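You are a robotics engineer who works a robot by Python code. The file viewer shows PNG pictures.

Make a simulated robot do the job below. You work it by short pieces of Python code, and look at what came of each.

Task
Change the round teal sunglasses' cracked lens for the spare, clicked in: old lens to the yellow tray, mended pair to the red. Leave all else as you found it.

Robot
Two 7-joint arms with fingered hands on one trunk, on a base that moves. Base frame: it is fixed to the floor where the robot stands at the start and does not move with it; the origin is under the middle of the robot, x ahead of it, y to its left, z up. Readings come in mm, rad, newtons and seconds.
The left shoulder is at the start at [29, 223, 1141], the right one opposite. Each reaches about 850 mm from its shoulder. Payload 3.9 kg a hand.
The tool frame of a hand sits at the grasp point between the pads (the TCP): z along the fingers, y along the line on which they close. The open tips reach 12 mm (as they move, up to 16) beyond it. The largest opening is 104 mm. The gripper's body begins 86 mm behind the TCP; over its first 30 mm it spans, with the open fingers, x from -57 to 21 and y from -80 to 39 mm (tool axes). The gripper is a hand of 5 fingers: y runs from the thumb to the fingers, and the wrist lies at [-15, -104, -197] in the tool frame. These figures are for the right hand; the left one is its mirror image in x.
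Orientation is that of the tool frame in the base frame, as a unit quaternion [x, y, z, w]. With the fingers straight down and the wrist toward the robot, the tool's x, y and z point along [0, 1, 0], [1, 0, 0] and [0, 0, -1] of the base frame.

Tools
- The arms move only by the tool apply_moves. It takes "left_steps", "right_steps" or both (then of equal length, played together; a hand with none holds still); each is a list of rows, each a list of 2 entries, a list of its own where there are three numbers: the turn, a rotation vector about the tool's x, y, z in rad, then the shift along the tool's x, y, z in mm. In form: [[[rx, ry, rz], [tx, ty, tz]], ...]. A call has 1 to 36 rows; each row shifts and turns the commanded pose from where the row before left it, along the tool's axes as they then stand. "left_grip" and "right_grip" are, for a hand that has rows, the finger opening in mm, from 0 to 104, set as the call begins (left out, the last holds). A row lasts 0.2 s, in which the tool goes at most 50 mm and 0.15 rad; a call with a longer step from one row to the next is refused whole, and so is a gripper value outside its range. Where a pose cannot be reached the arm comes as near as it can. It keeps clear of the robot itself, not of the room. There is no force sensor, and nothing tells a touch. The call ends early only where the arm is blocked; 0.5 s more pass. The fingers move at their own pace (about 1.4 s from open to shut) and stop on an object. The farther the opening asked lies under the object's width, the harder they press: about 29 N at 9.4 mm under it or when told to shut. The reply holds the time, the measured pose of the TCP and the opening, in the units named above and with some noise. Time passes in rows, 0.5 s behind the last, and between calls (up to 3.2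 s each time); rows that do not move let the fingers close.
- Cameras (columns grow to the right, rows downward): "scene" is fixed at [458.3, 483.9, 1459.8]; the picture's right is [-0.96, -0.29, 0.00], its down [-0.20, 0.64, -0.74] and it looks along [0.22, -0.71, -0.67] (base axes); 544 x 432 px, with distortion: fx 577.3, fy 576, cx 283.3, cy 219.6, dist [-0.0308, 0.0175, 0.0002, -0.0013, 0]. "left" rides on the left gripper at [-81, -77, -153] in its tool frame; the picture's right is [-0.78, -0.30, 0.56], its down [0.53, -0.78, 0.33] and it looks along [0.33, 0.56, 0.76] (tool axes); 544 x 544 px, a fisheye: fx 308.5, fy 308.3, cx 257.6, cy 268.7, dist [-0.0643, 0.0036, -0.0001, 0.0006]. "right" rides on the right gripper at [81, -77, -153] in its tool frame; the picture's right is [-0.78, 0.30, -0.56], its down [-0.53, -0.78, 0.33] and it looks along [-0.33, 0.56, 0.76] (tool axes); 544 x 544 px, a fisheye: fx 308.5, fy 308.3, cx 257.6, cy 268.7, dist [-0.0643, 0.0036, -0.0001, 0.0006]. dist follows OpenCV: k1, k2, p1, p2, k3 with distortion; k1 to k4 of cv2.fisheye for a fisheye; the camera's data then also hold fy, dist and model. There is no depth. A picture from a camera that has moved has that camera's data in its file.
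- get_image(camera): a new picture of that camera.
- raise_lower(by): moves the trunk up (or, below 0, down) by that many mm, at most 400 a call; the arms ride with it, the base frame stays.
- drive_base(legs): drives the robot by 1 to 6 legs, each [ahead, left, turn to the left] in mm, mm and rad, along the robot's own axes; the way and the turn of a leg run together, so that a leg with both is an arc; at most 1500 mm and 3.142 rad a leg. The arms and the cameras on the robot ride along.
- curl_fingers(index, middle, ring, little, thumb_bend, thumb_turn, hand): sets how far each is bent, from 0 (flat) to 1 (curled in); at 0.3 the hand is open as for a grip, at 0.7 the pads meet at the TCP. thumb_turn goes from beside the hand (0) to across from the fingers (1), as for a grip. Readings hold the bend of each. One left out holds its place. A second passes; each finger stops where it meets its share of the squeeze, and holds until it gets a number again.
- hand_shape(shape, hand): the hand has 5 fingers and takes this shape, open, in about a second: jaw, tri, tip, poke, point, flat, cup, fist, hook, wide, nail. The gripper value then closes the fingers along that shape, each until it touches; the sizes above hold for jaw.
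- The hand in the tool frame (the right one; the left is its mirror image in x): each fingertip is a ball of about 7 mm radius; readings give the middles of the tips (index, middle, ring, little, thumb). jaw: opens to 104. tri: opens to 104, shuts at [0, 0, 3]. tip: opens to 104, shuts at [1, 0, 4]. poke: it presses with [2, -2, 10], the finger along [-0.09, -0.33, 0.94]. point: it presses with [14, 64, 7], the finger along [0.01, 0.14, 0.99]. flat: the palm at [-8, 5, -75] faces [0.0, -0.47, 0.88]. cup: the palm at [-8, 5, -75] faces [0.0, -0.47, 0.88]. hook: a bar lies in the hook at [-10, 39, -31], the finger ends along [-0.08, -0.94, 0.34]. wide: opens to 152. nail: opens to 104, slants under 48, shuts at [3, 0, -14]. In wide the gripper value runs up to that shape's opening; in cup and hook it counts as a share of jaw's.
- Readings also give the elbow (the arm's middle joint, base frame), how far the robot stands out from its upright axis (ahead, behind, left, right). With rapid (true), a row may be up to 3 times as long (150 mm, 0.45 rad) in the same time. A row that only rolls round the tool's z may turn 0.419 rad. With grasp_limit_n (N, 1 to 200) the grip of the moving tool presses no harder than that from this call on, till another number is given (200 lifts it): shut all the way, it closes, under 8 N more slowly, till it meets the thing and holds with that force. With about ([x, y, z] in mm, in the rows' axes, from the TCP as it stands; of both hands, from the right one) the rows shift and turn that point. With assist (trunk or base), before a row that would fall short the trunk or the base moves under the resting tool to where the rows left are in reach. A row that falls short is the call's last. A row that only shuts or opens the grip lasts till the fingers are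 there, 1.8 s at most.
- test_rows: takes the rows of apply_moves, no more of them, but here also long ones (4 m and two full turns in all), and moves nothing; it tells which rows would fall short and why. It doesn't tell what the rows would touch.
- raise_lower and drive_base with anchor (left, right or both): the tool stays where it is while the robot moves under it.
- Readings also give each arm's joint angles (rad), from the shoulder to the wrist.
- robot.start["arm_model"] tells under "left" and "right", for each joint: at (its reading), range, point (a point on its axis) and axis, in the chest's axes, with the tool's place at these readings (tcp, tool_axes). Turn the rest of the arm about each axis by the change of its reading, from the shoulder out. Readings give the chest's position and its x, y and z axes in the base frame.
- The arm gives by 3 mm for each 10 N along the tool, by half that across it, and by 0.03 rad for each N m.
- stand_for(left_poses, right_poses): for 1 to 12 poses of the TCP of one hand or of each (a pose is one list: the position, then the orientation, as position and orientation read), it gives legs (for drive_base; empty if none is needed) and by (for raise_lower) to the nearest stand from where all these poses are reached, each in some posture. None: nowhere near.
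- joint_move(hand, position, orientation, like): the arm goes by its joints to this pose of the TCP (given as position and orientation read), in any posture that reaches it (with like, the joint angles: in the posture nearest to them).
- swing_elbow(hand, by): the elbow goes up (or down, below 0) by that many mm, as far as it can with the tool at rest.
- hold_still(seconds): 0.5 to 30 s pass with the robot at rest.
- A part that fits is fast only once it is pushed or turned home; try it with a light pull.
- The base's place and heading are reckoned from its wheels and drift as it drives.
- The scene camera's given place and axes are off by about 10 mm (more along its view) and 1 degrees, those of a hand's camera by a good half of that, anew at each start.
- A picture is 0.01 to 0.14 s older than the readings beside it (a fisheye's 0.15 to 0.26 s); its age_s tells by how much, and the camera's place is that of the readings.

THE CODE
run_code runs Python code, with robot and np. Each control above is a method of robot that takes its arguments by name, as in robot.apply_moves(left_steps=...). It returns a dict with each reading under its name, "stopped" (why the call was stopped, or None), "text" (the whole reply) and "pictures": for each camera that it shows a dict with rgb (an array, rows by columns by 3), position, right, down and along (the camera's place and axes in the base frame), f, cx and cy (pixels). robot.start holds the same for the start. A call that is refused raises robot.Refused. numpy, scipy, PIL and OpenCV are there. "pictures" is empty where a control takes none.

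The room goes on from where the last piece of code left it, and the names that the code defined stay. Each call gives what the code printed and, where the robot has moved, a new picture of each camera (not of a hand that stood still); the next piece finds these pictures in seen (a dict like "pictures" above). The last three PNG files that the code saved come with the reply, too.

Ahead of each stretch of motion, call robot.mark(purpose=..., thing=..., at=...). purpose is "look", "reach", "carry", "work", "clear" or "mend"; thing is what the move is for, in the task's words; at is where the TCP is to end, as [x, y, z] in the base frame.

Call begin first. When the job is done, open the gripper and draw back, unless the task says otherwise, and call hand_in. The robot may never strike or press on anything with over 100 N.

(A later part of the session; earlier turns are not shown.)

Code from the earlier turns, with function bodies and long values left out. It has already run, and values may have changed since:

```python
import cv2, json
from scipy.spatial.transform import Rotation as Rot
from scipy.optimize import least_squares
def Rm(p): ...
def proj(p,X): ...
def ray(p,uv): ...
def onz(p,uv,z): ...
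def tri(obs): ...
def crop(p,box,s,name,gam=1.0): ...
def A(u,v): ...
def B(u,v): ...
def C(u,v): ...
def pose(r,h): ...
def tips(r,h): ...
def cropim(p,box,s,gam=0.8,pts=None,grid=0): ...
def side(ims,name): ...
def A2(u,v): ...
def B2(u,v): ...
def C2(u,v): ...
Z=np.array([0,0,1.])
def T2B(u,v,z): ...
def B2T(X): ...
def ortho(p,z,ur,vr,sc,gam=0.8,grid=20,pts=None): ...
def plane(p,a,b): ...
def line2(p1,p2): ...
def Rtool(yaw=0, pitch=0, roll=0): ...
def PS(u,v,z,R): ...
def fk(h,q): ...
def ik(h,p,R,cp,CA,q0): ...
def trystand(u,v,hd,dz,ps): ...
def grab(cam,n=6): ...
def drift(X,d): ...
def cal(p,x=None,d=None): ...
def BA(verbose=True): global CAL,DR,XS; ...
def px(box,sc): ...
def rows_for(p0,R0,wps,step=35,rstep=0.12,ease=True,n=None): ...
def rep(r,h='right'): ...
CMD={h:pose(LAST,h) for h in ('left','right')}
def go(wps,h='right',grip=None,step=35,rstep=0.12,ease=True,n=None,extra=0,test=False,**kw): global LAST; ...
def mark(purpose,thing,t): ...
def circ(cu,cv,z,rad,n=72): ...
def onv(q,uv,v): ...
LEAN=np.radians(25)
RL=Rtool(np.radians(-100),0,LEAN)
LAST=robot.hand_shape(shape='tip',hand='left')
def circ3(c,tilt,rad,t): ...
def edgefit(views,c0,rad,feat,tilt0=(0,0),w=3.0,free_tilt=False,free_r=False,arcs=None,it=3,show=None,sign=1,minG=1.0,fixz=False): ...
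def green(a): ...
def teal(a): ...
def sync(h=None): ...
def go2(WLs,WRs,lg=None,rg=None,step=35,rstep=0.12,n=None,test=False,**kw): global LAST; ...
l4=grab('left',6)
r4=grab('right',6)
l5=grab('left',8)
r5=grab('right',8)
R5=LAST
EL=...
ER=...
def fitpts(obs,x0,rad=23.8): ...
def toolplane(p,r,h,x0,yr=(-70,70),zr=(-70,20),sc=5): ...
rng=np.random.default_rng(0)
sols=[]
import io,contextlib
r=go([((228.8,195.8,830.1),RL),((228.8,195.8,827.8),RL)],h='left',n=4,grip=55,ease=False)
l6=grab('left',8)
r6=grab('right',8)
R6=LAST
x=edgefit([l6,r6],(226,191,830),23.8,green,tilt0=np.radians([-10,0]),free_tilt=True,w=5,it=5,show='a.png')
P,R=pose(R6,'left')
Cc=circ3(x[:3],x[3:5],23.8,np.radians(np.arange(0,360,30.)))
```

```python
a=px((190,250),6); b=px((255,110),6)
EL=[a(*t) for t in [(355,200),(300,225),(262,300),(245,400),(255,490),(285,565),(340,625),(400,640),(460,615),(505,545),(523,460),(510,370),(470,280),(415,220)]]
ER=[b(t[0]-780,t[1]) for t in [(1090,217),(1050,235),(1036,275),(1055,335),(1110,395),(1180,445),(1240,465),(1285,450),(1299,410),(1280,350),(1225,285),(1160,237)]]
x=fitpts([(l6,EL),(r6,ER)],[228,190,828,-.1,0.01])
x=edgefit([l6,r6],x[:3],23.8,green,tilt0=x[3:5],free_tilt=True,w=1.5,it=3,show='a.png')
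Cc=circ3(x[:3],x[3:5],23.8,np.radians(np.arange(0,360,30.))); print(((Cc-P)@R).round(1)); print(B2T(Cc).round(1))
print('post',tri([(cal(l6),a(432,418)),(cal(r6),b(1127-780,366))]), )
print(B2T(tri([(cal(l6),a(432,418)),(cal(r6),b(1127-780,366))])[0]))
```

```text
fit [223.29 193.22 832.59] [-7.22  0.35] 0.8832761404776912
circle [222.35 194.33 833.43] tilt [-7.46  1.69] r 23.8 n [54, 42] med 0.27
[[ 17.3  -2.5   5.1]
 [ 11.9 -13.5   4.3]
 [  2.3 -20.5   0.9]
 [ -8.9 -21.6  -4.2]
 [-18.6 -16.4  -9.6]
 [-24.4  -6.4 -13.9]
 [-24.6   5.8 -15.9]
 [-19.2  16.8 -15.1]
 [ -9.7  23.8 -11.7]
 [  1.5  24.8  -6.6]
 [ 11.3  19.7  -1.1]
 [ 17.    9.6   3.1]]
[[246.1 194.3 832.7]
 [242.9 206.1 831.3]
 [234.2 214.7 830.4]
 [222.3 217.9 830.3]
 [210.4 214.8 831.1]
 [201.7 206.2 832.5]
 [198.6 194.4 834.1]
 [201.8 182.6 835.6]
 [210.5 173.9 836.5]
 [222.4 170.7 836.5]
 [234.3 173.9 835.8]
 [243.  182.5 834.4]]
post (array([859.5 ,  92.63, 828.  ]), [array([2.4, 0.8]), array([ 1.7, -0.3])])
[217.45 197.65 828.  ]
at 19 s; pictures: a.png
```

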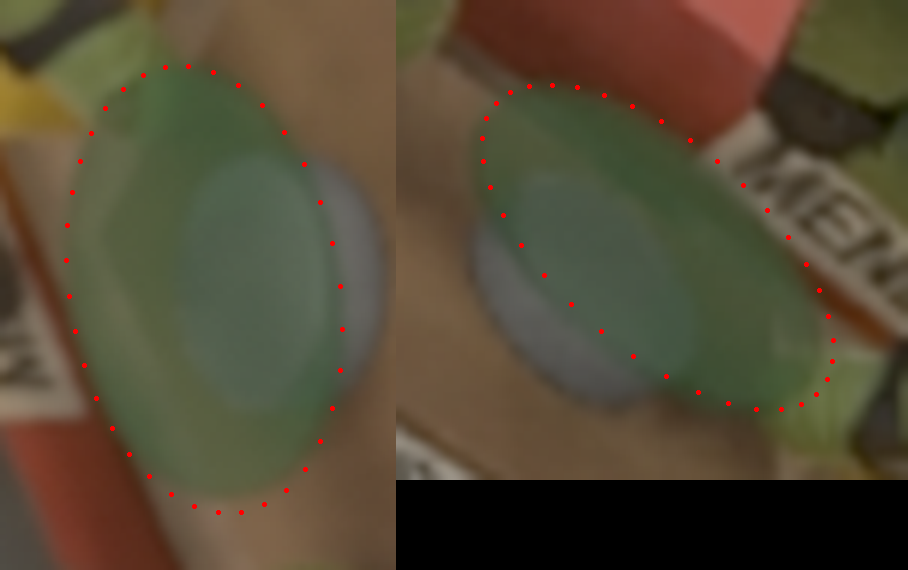

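```python
pd_=B2T(XS['ped'])
pp=np.r_[list(XS.values()),tips(R6,'left')[[0,4]],tips(R6,'right')[[0,1,4]],circ(pd_[0],pd_[1],pd_[2],14,12)]
cropim(l6,(210,90,520,530),2.8,gam=.65,grid=10,pts=proj(cal(l6),pp)).save('a.png')
cropim(r6,(140,60,380,360),4,gam=.65,grid=10,pts=proj(cal(r6),pp)).save('b.png')
for nm,p in [('l4',l4),('l5',l5),('l6',l6),('r4',r4),('r5',r5),('r6',r6)]: print(nm,B2T(p['position']),np.array(p['along']).round(4).tolist())
```

```text
l4 [106.39 295.7  934.3 ] [0.7321, -0.3974, -0.5532]
l5 [105.13 294.28 935.9 ] [0.7326, -0.3996, -0.5509]
l6 [104.82 295.07 935.  ] [0.7324, -0.3963, -0.5537]
r4 [  5.3  308.35 962.  ] [0.6354, -0.1929, -0.7477]
r5 [  5.84 309.86 962.2 ] [0.6337, -0.1912, -0.7495]
r6 [  6.01 310.   962.2 ] [0.6337, -0.1914, -0.7495]
at 19 s; pictures: a.png, b.png
```

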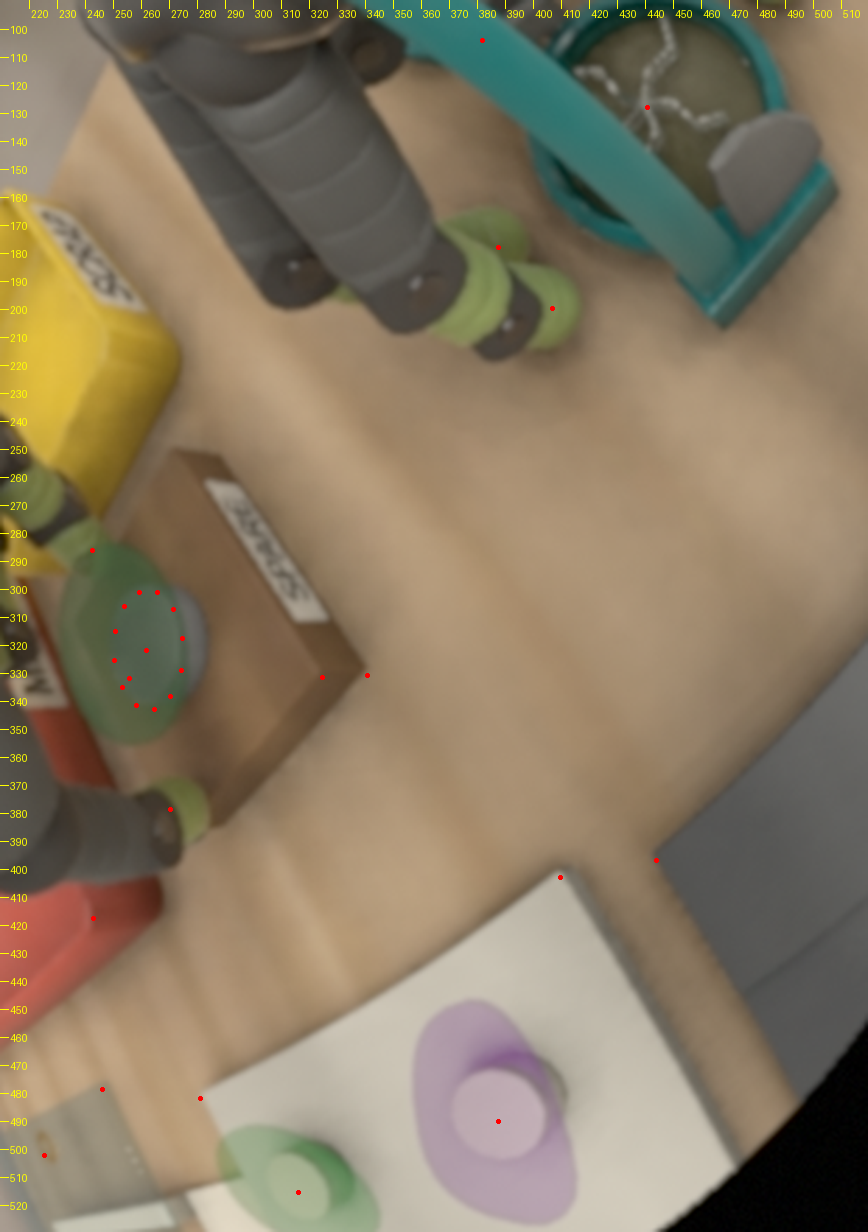

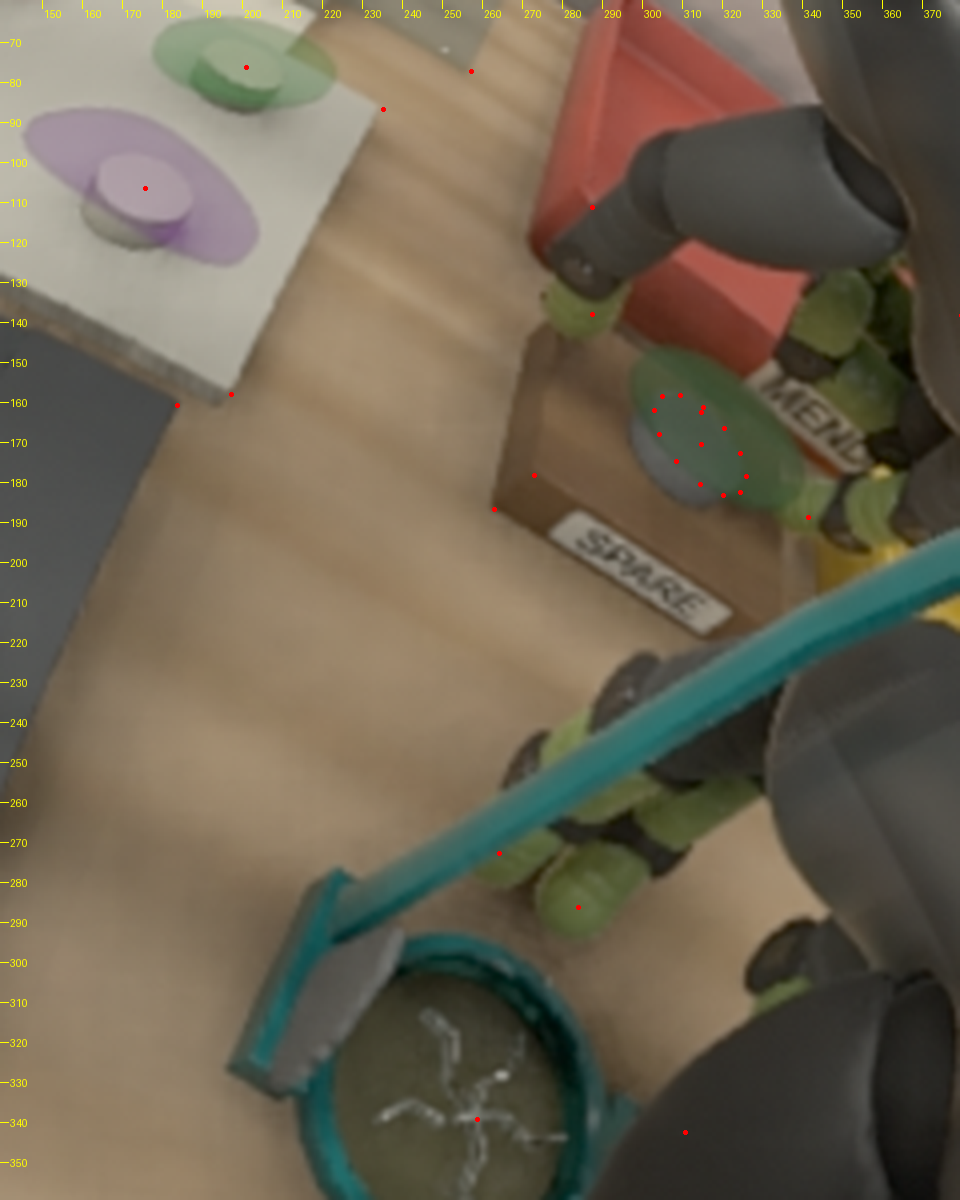

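```python
_cal=cal
def cal(p,x=None,d=None):
    q=_cal(p,x,d)
    if 'fix' in p:
        y=p['fix']; M=Rm(q); q['position']=q['position']+y[3:]@M; q['right'],q['down'],q['along']=Rot.from_rotvec(y[:3]).as_matrix()@M
    return q
def locate(p,obs,sig=0.5):
    def f(y):
        p['fix']=y; q=cal(p)
        return np.r_[np.concatenate([(proj(q,XS[n])[0]-u)/sig for n,u in obs.items()]),y/[.005,.005,.005,1.2,1.2,1.2]]
    o=least_squares(f,np.zeros(6),loss='soft_l1',x_scale=[.005]*3+[1]*3); r=f(o.x)
    print('fix',np.degrees(o.x[:3]),o.x[3:],'rms',round(sig*np.sqrt(np.mean(r[:-6]**2)),2))
a=px((210,90),2.8); b=px((140,60),4)
locate(l6,dict(sheet1=a(562,868),sheet2=a(201,1091),mat1=a(655,852),pegP=a(498,1113),pegG=a(297,1185),blockc_low=a(366,667),blockc=a(323,669),crack=a(647,103)))
locate(r6,dict(sheet1=b(228,394),sheet2=b(380,106),mat1=b(178,401),pegG=b(242,65),pegP=b(143,187),blockc_low=b(493,507),blockc=b(531,472),crack=b(477,1118),glassc=b(467,68)))
a=px((190,250),6); b=px((255,110),6)
print('post',B2T(tri([(cal(l6),a(432,418)),(cal(r6),b(1127-780,366))])[0]))
x=fitpts([(l6,EL),(r6,ER)],[228,190,828,-.1,0.01])
def camtool(p,h):
    # tool pose implied by the located camera
    q=cal(p); p0={k:v for k,v in p.items() if k!='fix'}; q0=cal(p0)
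    D=Rm(q).T@Rm(q0); return lambda X: (np.array(X)-q0['position'])@D.T+q['position']
print('left tips (located)',B2T(camtool(l6,'left')(tips(R6,'left')[[0,4]])))
print('thumb tri',B2T(tri([(cal(l6),a(494,775)),(cal(r6),b(966-780,157))])[0]))
Cc=circ3(x[:3],x[3:5],23.8,np.radians(np.arange(0,360,10.)))
side([cropim(l6,(190,250,320,400),6,gam=.6,pts=proj(cal(l6),Cc)),cropim(r6,(255,110,385,210),6,gam=.6,pts=proj(cal(r6),Cc))],'a.png')
```

```text
fix [ 0.38 -0.04  0.07] [-0.3   0.57 -0.62] rms 0.25
fix [ 0.12 -0.12 -0.15] [-0.23 -0.01  0.22] rms 0.32
post [227.01 191.8  821.06]
fit [228.47 190.77 829.23] [-7.95 -1.53] 0.642120151115234
left tips (located) [[224.44 162.27 826.33]
 [237.23 231.38 828.84]]
thumb tri [235.52 232.11 829.27]
at 19 s; pictures: a.png
```

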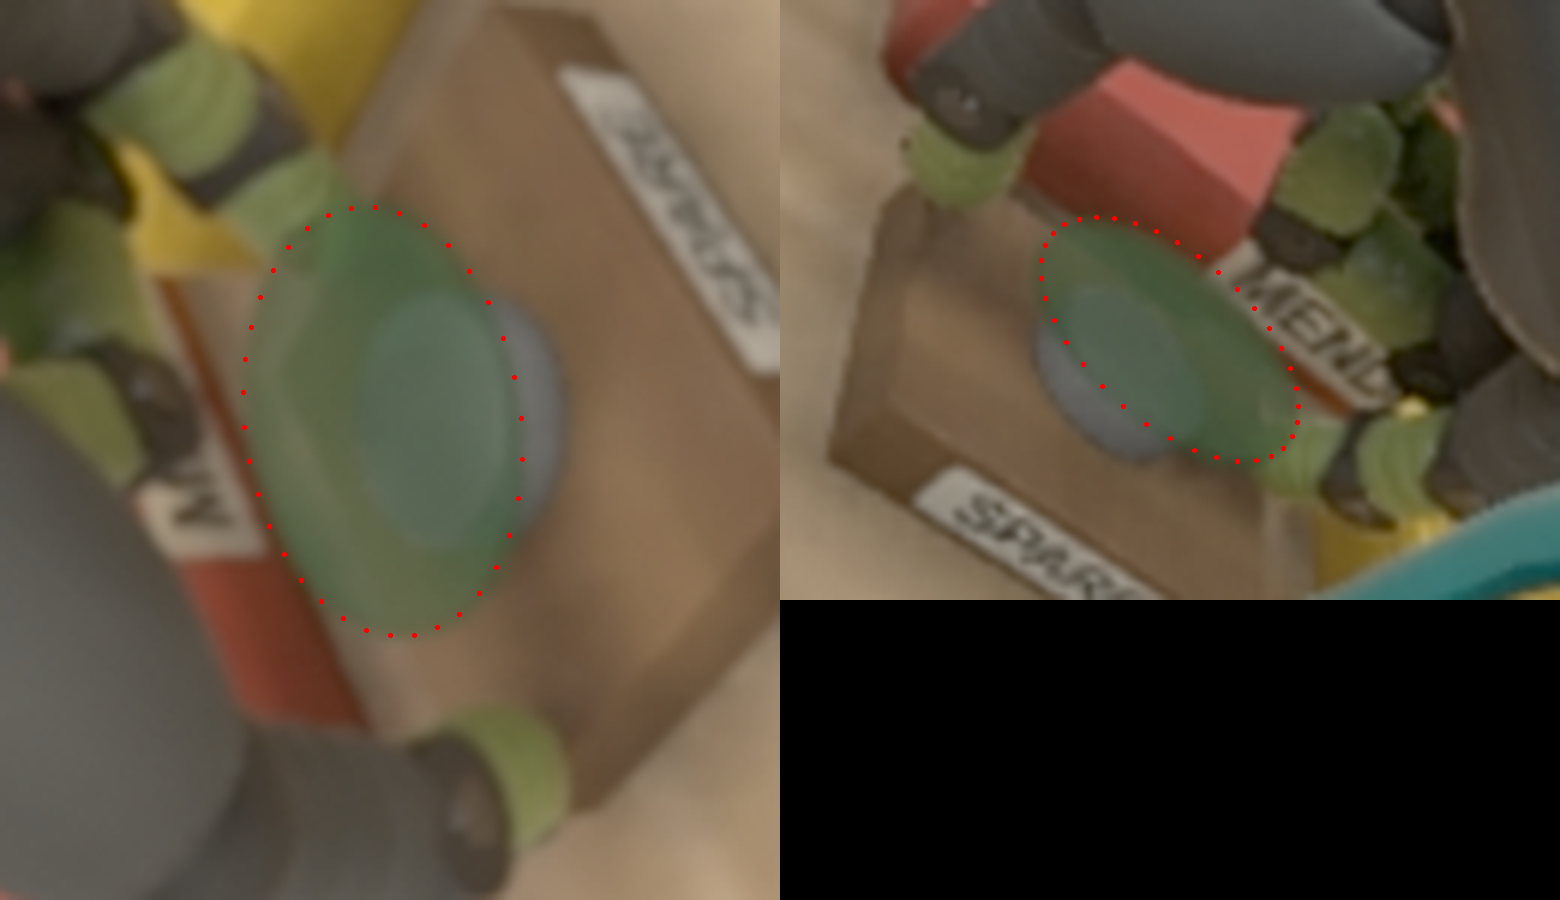

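```python
RL=Rtool(np.radians(-100),np.radians(2.1),LEAN)
c0=B2T(CMD['left'][0]); tgt=c0+[-3,-4.8,-2.4]
mark('mend','spare lens',tgt)
r=go([(tgt,RL)],h='left',n=3)
print(B2T(tips(r,'left')[[0,4]]))
l7=grab('left',8); r7=grab('right',8); R7=LAST
def track(p,ref,names,hw=9,sr=9):
    # find landmarks in p by matching patches of a located reference picture from a nearby view
    q=cal({k:v for k,v in p.items() if k!='fix'}); qr=cal(ref); out={}
    for n in names:
        X=XS[n]; u0=proj(q,X)[0]
        if not(hw+sr<u0[0]<543-hw-sr and hw+sr<u0[1]<q['rgb'].shape[0]-1-hw-sr): continue
        g=np.arange(-hw,hw+.01,.25); uu,vv=np.meshgrid(g,g); uv=np.c_[uu.ravel(),vv.ravel()]+u0
        m=proj(qr,onz(q,uv,X[2])).reshape(len(g),len(g),2).astype(np.float32)
        Tm=cv2.remap(qr['f32'],m[...,0],m[...,1],cv2.INTER_CUBIC)
        g2=np.arange(-hw-sr,hw+sr+.01,.25); uu,vv=np.meshgrid(g2+u0[0],g2+u0[1])
        I=cv2.remap(q['f32'],uu.astype(np.float32),vv.astype(np.float32),cv2.INTER_CUBIC)
        M=cv2.matchTemplate(I,Tm,cv2.TM_CCOEFF_NORMED); j=np.unravel_index(M.argmax(),M.shape)
        if M.max()>0.85: out[n]=u0+np.array([j[1],j[0]])*.25-sr
    return out
NM=['sheet1','sheet2','mat1','pegP','pegG','blockc_low','blockc','crack','glassc']
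for p,ref in ((l7,l6),(r7,r6)):
    o=track(p,ref,NM); print(list(o)); locate(p,o)
print('left tips (located)',B2T(camtool(l7,'left')(tips(R7,'left')[[0,4]])))
x=edgefit([l7,r7],(228,191.5,827.2),23.8,green,tilt0=np.radians([0,-2]),free_tilt=True,w=2.5,it=4)
x=edgefit([l7,r7],(228,191.5,827.2),23.8,green,tilt0=np.radians([0,-2]),fixz=True,w=2.5,it=4)
Cc=circ3(x[:3],x[3:5],23.8,np.radians(np.arange(0,360,10.))); TT=camtool(l7,'left')(tips(R7,'left')[[0,4]])
side([cropim(l7,(190,250,320,400),6,gam=.6,pts=proj(cal(l7),np.r_[Cc,TT])),cropim(r7,(255,110,385,210),6,gam=.6,pts=proj(cal(r7),np.r_[Cc,TT]))],'a.png')
```

```text
stopped None | t 19.6 left T [224.75 192.1  828.2 ] yaw -100.0 z [0.413, -0.099, -0.906] open 55.2 elbow [ 82. 595. 946.] q [0.965, 0.066, -0.915, 1.299, 0.705, -1.047, -0.602]
  tips [[-0.5, 34.8, 4.0], [9.2, -4.4, -47.0], [25.2, -6.3, -57.0], [36.7, -7.9, -61.6], [-0.2, -35.2, 2.9]] bend [0.48, 0.93, 0.95, 0.97, 0.49, 1.0]
  err [-1.05  1.1   2.8 ] rot [ 0.46  0.05 -0.03]
[[219.89 157.52 825.36]
 [231.89 226.49 824.48]]
['sheet1', 'sheet2', 'mat1', 'pegP', 'blockc_low', 'blockc', 'glassc']
fix [ 0.31 -0.14  0.  ] [-0.98  0.38 -2.08] rms 0.76
['sheet1', 'sheet2', 'mat1', 'pegP', 'pegG', 'blockc_low', 'blockc', 'crack']
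fix [ 0.13 -0.06 -0.16] [-0.05 -0.07  0.27] rms 0.08
left tips (located) [[220.18 159.8  826.71]
 [231.88 228.83 826.12]]
circle [232.19 188.87 824.78] tilt [-0.13 -5.06] r 23.8 n [56, 71] med 0.45
circle [228.63 190.89 827.2 ] tilt [-0. -2.] r 23.8 n [60, 71] med 0.6
at 20 s; pictures: scene, left, a.png
```

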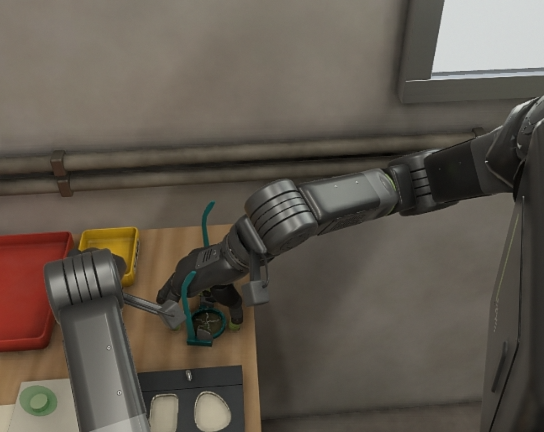

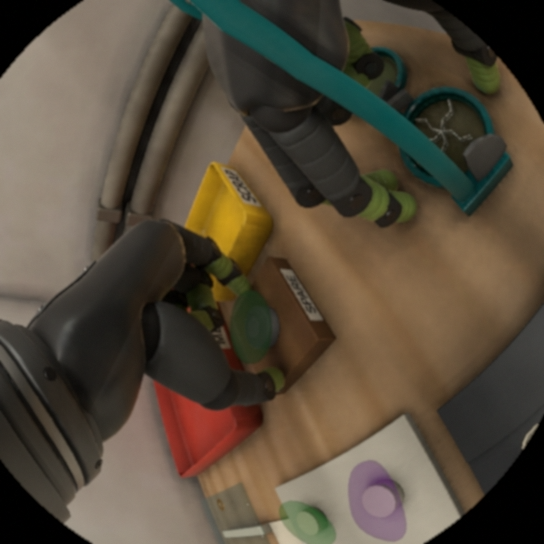

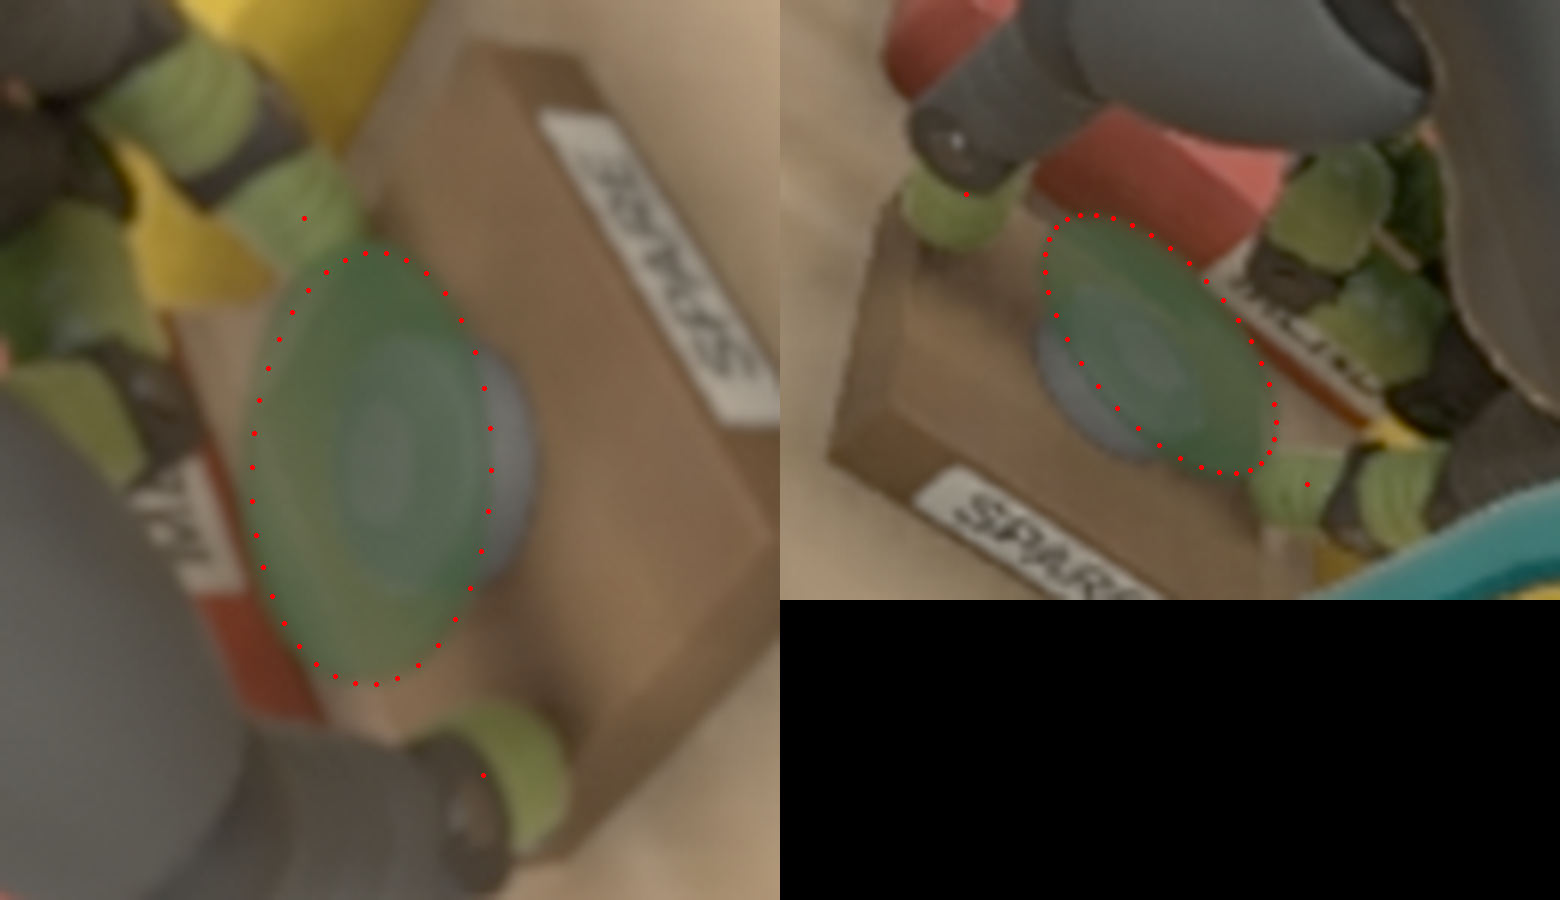

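```python
c0=B2T(CMD['left'][0]); tgt=c0+[2.6,-2.2,-0.3]
mark('mend','spare lens',tgt)
r=go([(tgt,RL)],h='left',n=1)
print(B2T(tips(r,'left')[[0,4]]))
r=robot.apply_moves(left_steps=[[[0,0,0],[0,0,0]]]*2,left_grip=42,grasp_limit_n=4); LAST=r; rep(r,'left'); print(B2T(tips(r,'left')[[0,4]]))
l8=grab('left',8); r8=grab('right',8); R8=LAST
side([cropim(l8,(190,250,320,400),6,gam=.6),cropim(r8,(255,110,385,210),6,gam=.6)],'a.png')
```

```text
stopped None | t 20.3 left T [228.82 189.15 826.2 ] yaw -100.0 z [0.411, -0.099, -0.906] open 56.4 elbow [ 80. 592. 947.] q [0.972, 0.058, -0.915, 1.278, 0.71, -1.042, -0.611]
  tips [[-0.5, 34.8, 4.0], [9.2, -4.4, -47.0], [25.2, -6.3, -57.0], [36.7, -7.9, -61.6], [0.0, -37.3, 3.0]] bend [0.48, 0.93, 0.95, 0.97, 0.48, 1.0]
  err [0.42 0.35 1.1 ] rot [ 0.45  0.16 -0.03]
[[223.96 154.58 823.35]
 [236.54 225.57 822.42]]
stopped None | t 21.7 left T [228.56 189.81 826.9 ] yaw -100.0 z [0.413, -0.097, -0.905] open 49.4 elbow [ 80. 592. 947.] q [0.972, 0.059, -0.915, 1.278, 0.709, -1.044, -0.609]
  tips [[-0.3, 26.7, 3.2], [9.3, -4.6, -53.0], [25.2, -6.2, -61.1], [36.2, -6.9, -66.9], [-0.4, -36.8, 3.3]] bend [0.55, 0.98, 0.99, 1.0, 0.49, 1.0]
[[224.97 163.26 824.59]
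 [235.95 225.78 822.76]]
at 22 s; pictures: scene, left, a.png
```

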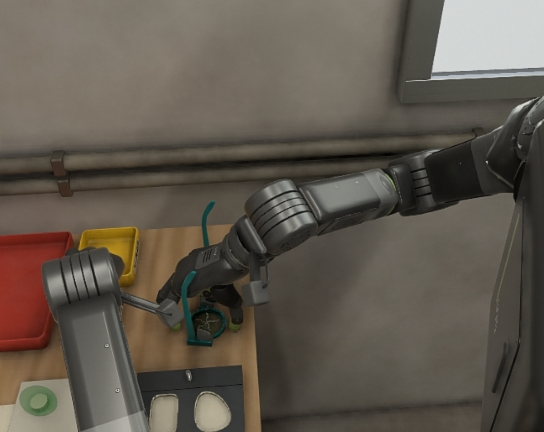

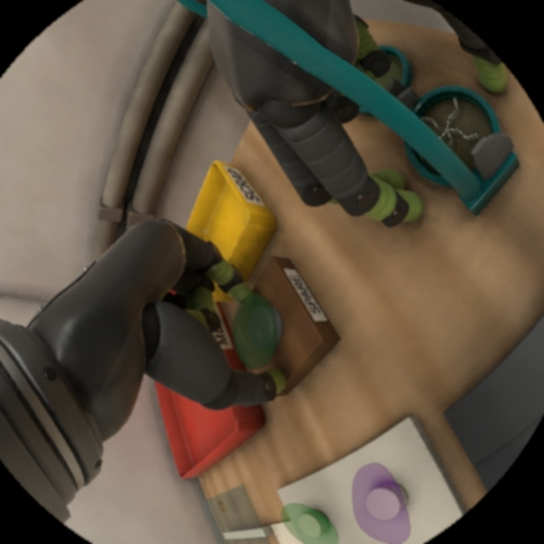

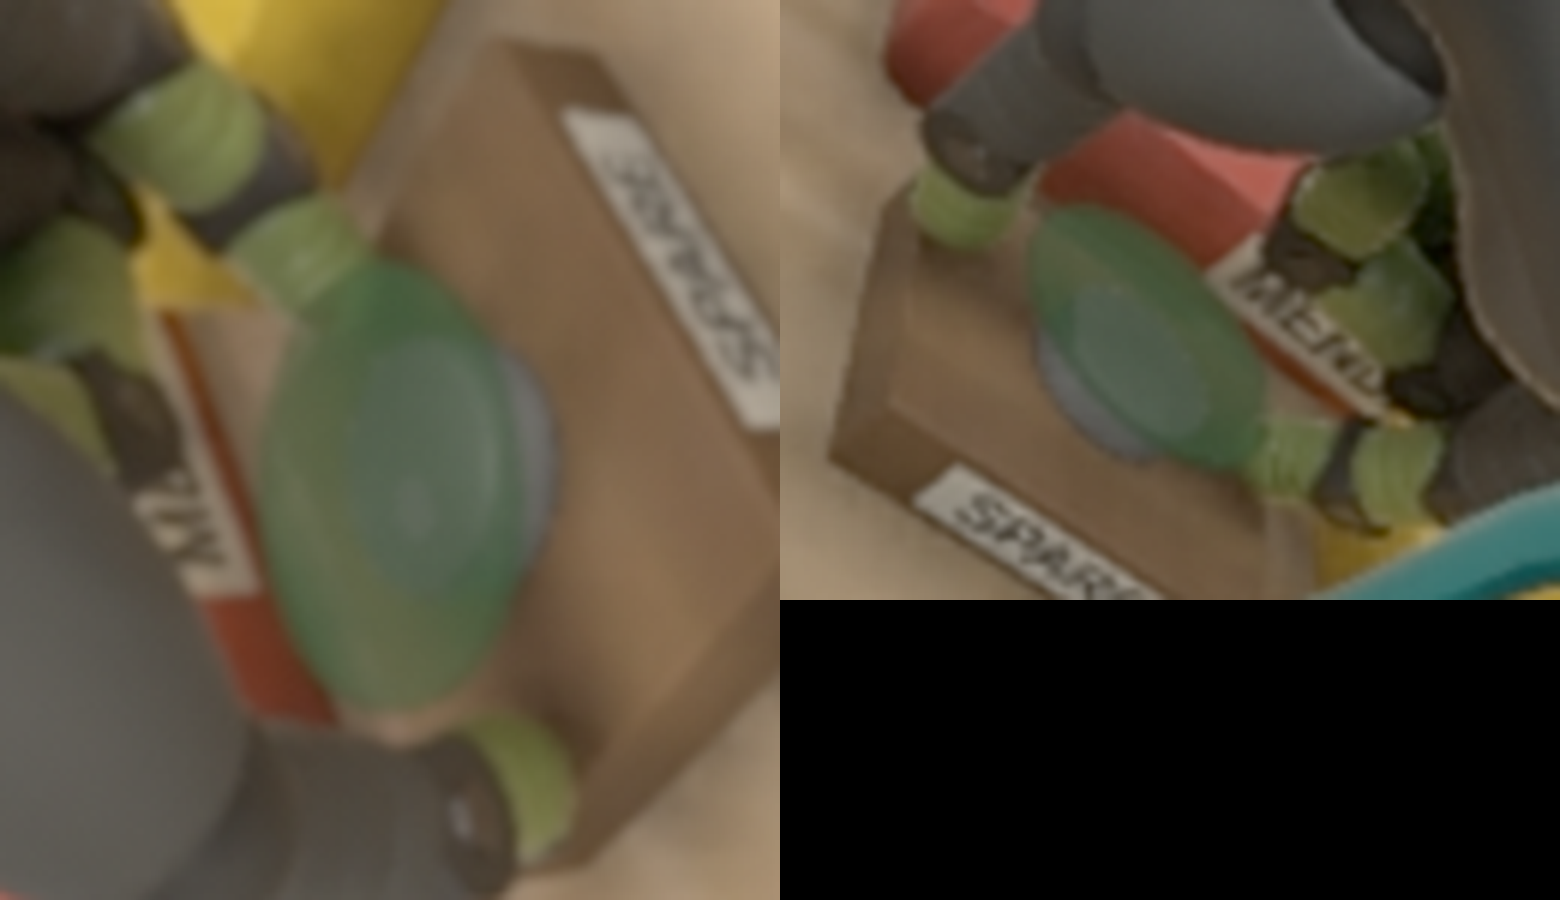

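```python
for p,ref in ((l8,l6),(r8,r6)):
    o=track(p,ref,NM); print(list(o)); locate(p,o)
TT=camtool(l8,'left')(tips(R8,'left')[[0,4]]); print('left tips (located)',B2T(TT))
x=edgefit([l8,r8],(228,195,827.5),23.8,green,tilt0=np.radians([0,-2]),free_tilt=True,w=2.5,it=4)
x=edgefit([l8,r8],(228,195,827.7),23.8,green,tilt0=np.radians([-2,-2]),free_tilt=True,fixz=True,w=2.5,it=4)
Cc=circ3(x[:3],x[3:5],23.8,np.radians(np.arange(0,360,10.)))
def ball(q,X,rad=7,n=24):
    d=X-q['position']; d/=np.linalg.norm(d); e1=np.cross(d,Z); e1/=np.linalg.norm(e1); e2=np.cross(d,e1); t=np.linspace(0,2*np.pi,n,endpoint=False)
    return X+rad*(np.cos(t)[:,None]*e1+np.sin(t)[:,None]*e2)
blk=[T2B(u,228.3,813.8) for u in range(195,260,5)]
side([cropim(l8,(220,270,310,400),8,gam=.55,pts=proj(cal(l8),np.r_[Cc,ball(cal(l8),TT[0]),ball(cal(l8),TT[1]),blk])),cropim(r8,(260,115,360,205),9,gam=.55,pts=proj(cal(r8),np.r_[Cc,ball(cal(r8),TT[0]),ball(cal(r8),TT[1]),blk]))],'a.png')
```

```text
['sheet1', 'sheet2', 'mat1', 'pegP', 'blockc_low', 'blockc', 'glassc']
fix [0.32 0.01 0.17] [-0.05 -0.18 -1.7 ] rms 0.65
['sheet1', 'sheet2', 'mat1', 'pegP', 'pegG', 'blockc_low', 'blockc', 'glassc']
fix [ 0.16 -0.11 -0.14] [-0.04 -0.1  -0.01] rms 0.18
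left tips (located) [[224.85 165.15 825.46]
 [235.43 227.73 823.68]]
circle [228.01 193.65 827.83] tilt [-2.43 -4.37] r 23.8 n [66, 70] med 0.3
circle [228.21 193.54 827.7 ] tilt [-2.5  -4.37] r 23.8 n [66, 70] med 0.3
at 22 s; pictures: a.png
```

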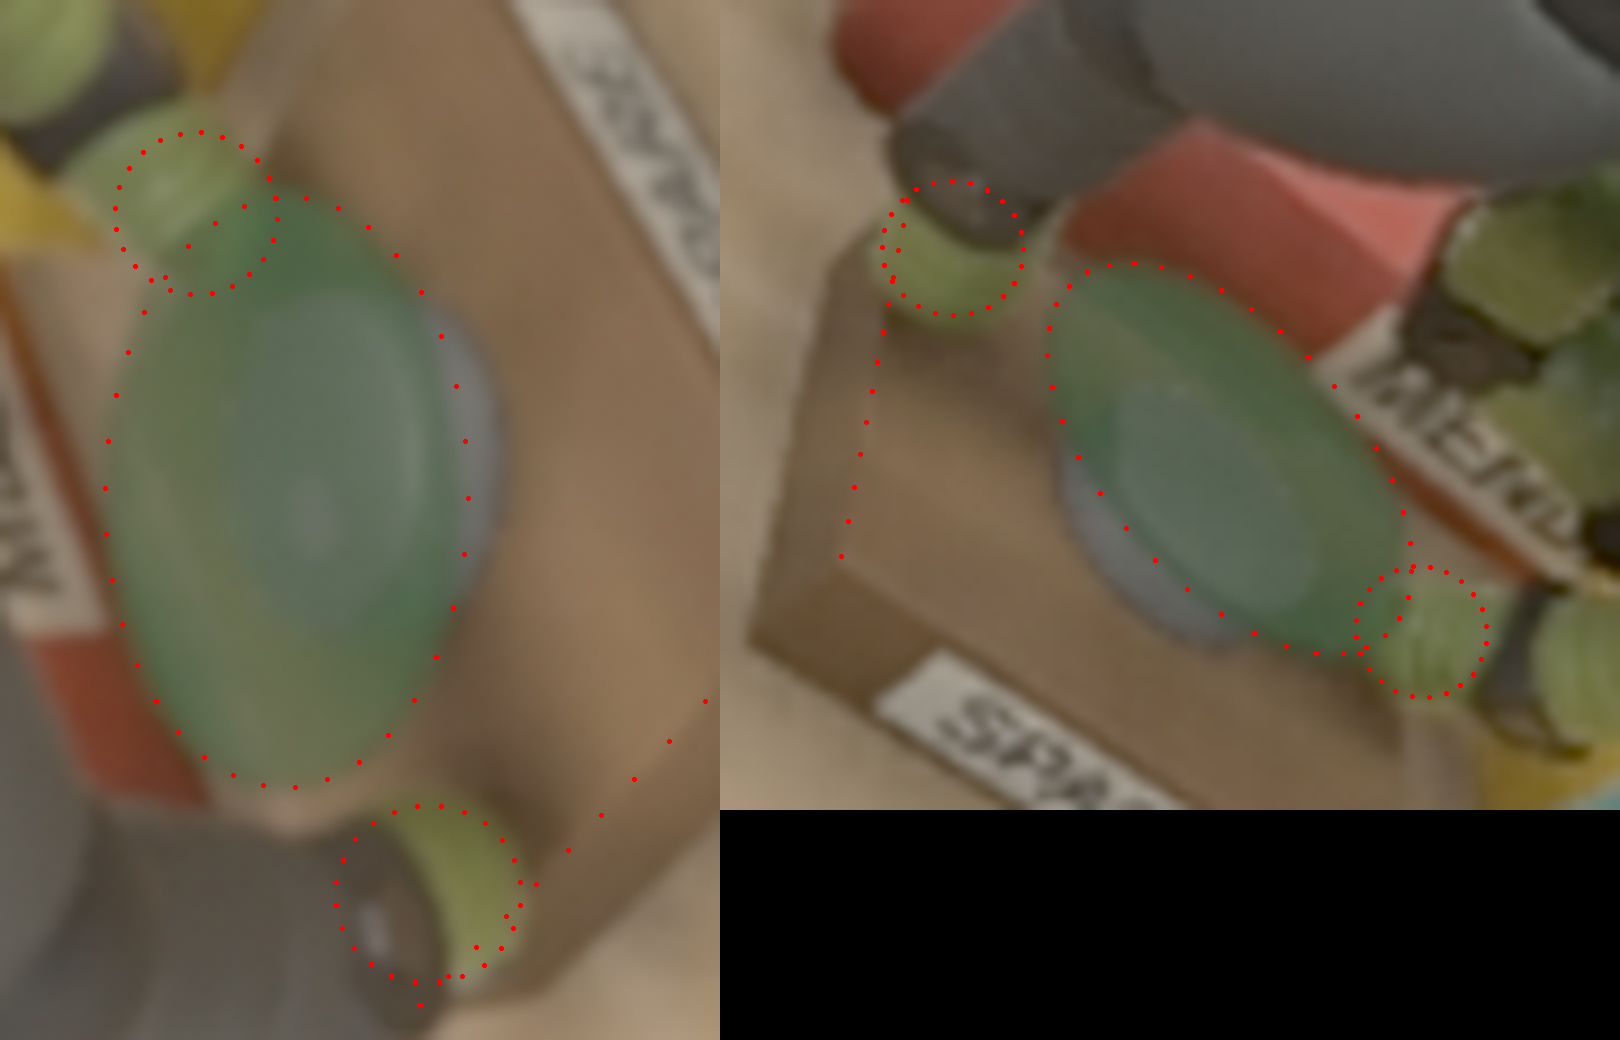

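```python
RL=Rtool(np.radians(-100),np.radians(1.0),LEAN)
c0=B2T(CMD['left'][0]); tgt=c0+[-0.8,0.5,2.0]
mark('mend','spare lens',tgt)
r=go([(tgt,RL)],h='left',n=1,extra=2)
print(B2T(tips(r,'left')[[0,4]]))
l9=grab('left',8); r9=grab('right',8); R9=LAST
side([cropim(l9,(210,265,310,400),7,gam=.55),cropim(r9,(260,115,360,205),9,gam=.55)],'a.png')
```

```text
stopped None | t 22.8 left T [226.07 189.35 829.2 ] yaw -100.0 z [0.412, -0.087, -0.907] open 42.9 elbow [ 81. 588. 951.] q [0.979, 0.054, -0.918, 1.276, 0.707, -1.056, -0.606]
  tips [[0.1, 25.3, 3.6], [8.4, -2.9, -55.1], [24.6, -6.0, -60.7], [36.1, -7.0, -67.8], [-0.2, -31.6, 3.2]] bend [0.56, 0.98, 1.0, 1.0, 0.51, 1.0]
  err [-1.53  0.05  2.1 ] rot [0.05 0.13 0.  ]
[[223.26 164.11 826.38]
 [232.7  220.22 825.71]]
at 23 s; pictures: scene, right, left, a.png
```

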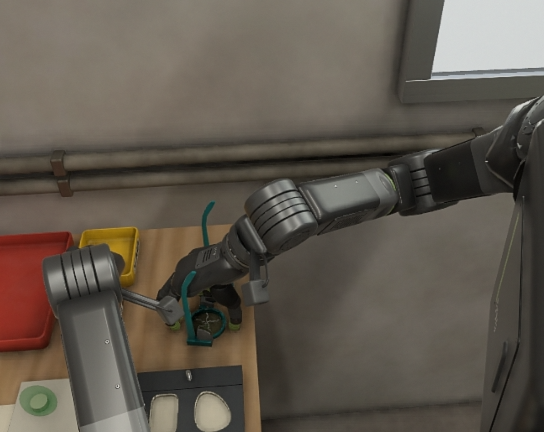

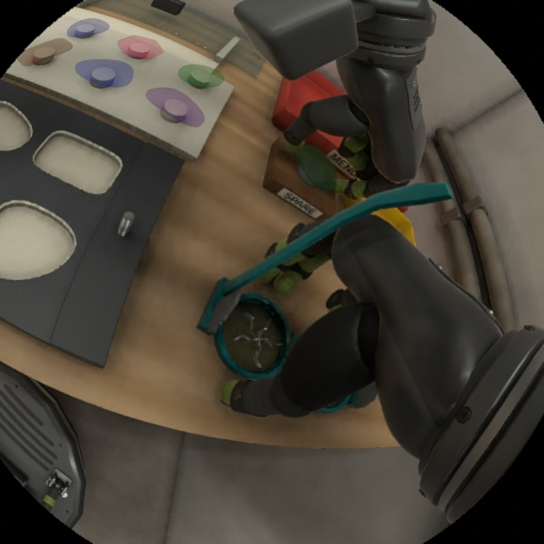

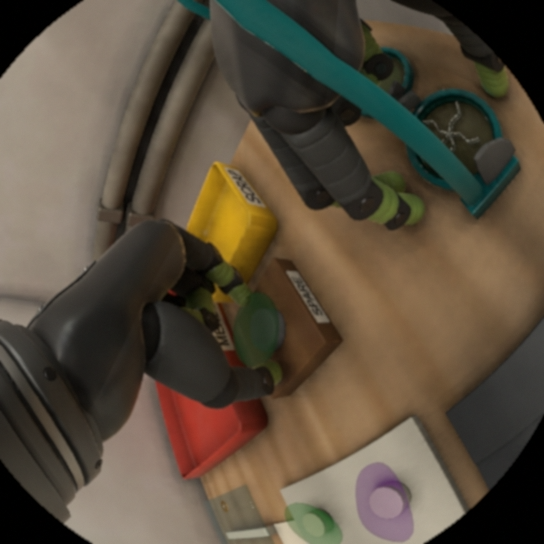

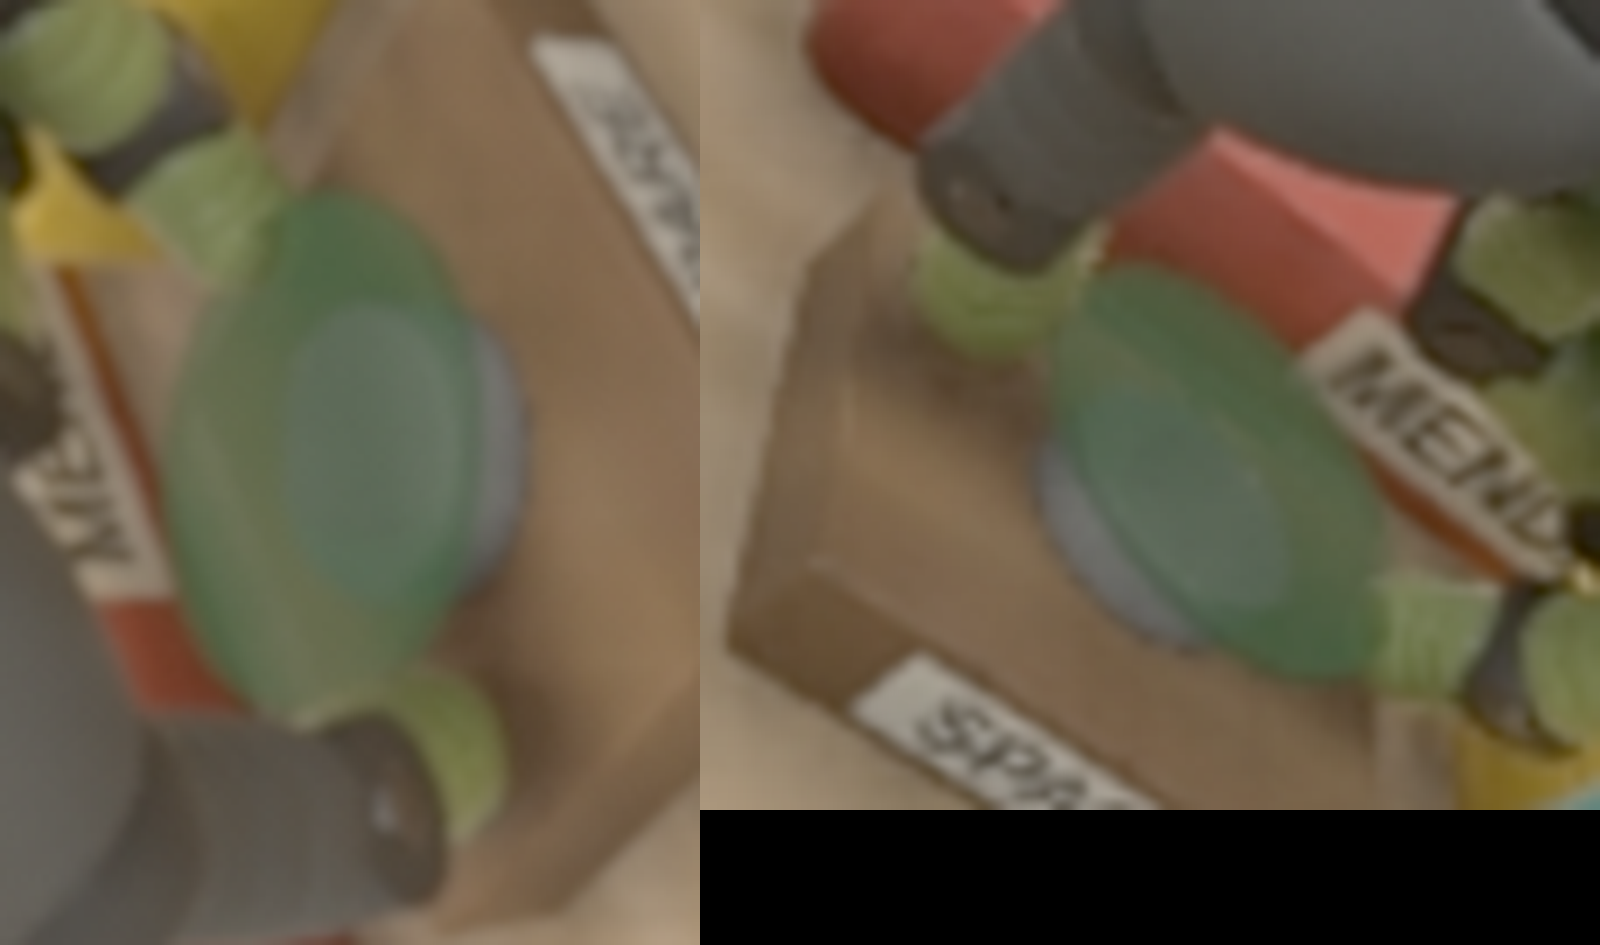

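```python
for p,ref in ((l9,l6),(r9,r6)):
    o=track(p,ref,NM); print(list(o)); locate(p,o)
TT=camtool(l9,'left')(tips(R9,'left')[[0,4]]); print('left tips (located)',B2T(TT))
x=edgefit([l9,r9],(228,193,828.5),23.8,green,tilt0=np.radians([-2,-3]),free_tilt=True,w=2.5,it=4)
Cc=circ3(x[:3],x[3:5],23.8,np.radians(np.arange(0,360,10.)))
side([cropim(l9,(220,270,310,400),8,gam=.55,pts=proj(cal(l9),np.r_[Cc,ball(cal(l9),TT[0]),ball(cal(l9),TT[1])])),cropim(r9,(260,115,360,205),9,gam=.55,pts=proj(cal(r9),np.r_[Cc,ball(cal(r9),TT[0]),ball(cal(r9),TT[1])]))],'a.png')
X9=x
```

```text
['sheet1', 'sheet2', 'mat1', 'pegP', 'blockc_low', 'blockc', 'glassc']
fix [0.24 0.   0.14] [-0.43 -0.86 -2.1 ] rms 0.66
['sheet1', 'sheet2', 'mat1', 'pegP', 'pegG', 'blockc_low', 'blockc', 'crack', 'glassc']
fix [-0.04  0.05 -0.24] [-1.5  -1.35  0.91] rms 0.12
left tips (located) [[222.34 165.46 827.88]
 [231.51 221.62 827.23]]
circle [229.01 190.19 827.14] tilt [ 0.74 -7.98] r 23.8 n [60, 69] med 0.51
at 23 s; pictures: a.png
```

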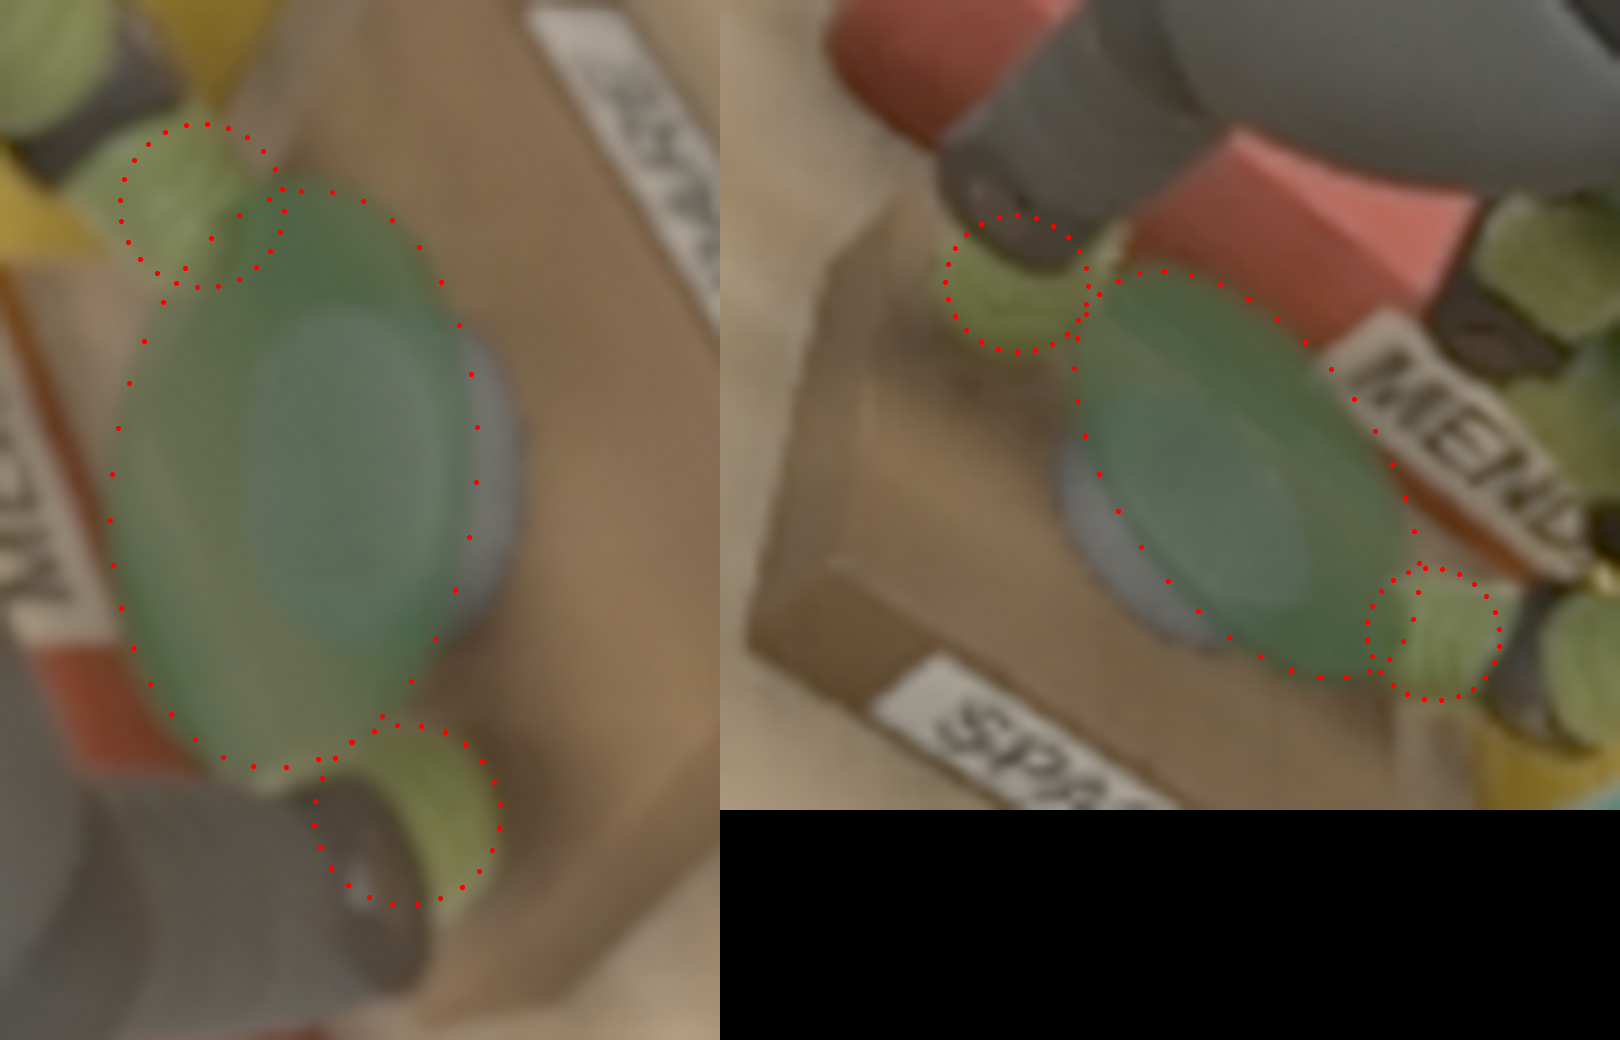

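```python
c0=B2T(CMD['left'][0]); tgt=c0+[0,0,16]
mark('carry','spare lens',tgt)
r=go([(tgt,RL)],h='left',n=3)
l10=grab('left',8); r10=grab('right',8); R10=LAST
side([cropim(l9,(210,265,310,400),5,gam=.55),cropim(l10,(210,265,310,400),5,gam=.55),cropim(r10,(265,100,375,200),7,gam=.55)],'a.png')
```

```text
stopped None | t 24.0 left T [227.98 189.73 845.4 ] yaw -100.0 z [0.412, -0.087, -0.907] open 41.3 elbow [ 83. 586. 955.] q [1.002, 0.056, -0.908, 1.297, 0.716, -1.091, -0.593]
  tips [[0.4, 26.4, 4.0], [9.1, -4.2, -49.6], [25.1, -6.4, -58.7], [36.3, -8.6, -64.3], [-0.2, -31.6, 3.2]] bend [0.54, 0.95, 0.97, 0.98, 0.52, 1.0]
  err [0.38 0.43 2.3 ] rot [0.05 0.13 0.  ]
at 24 s; pictures: scene, right, left, a.png
```

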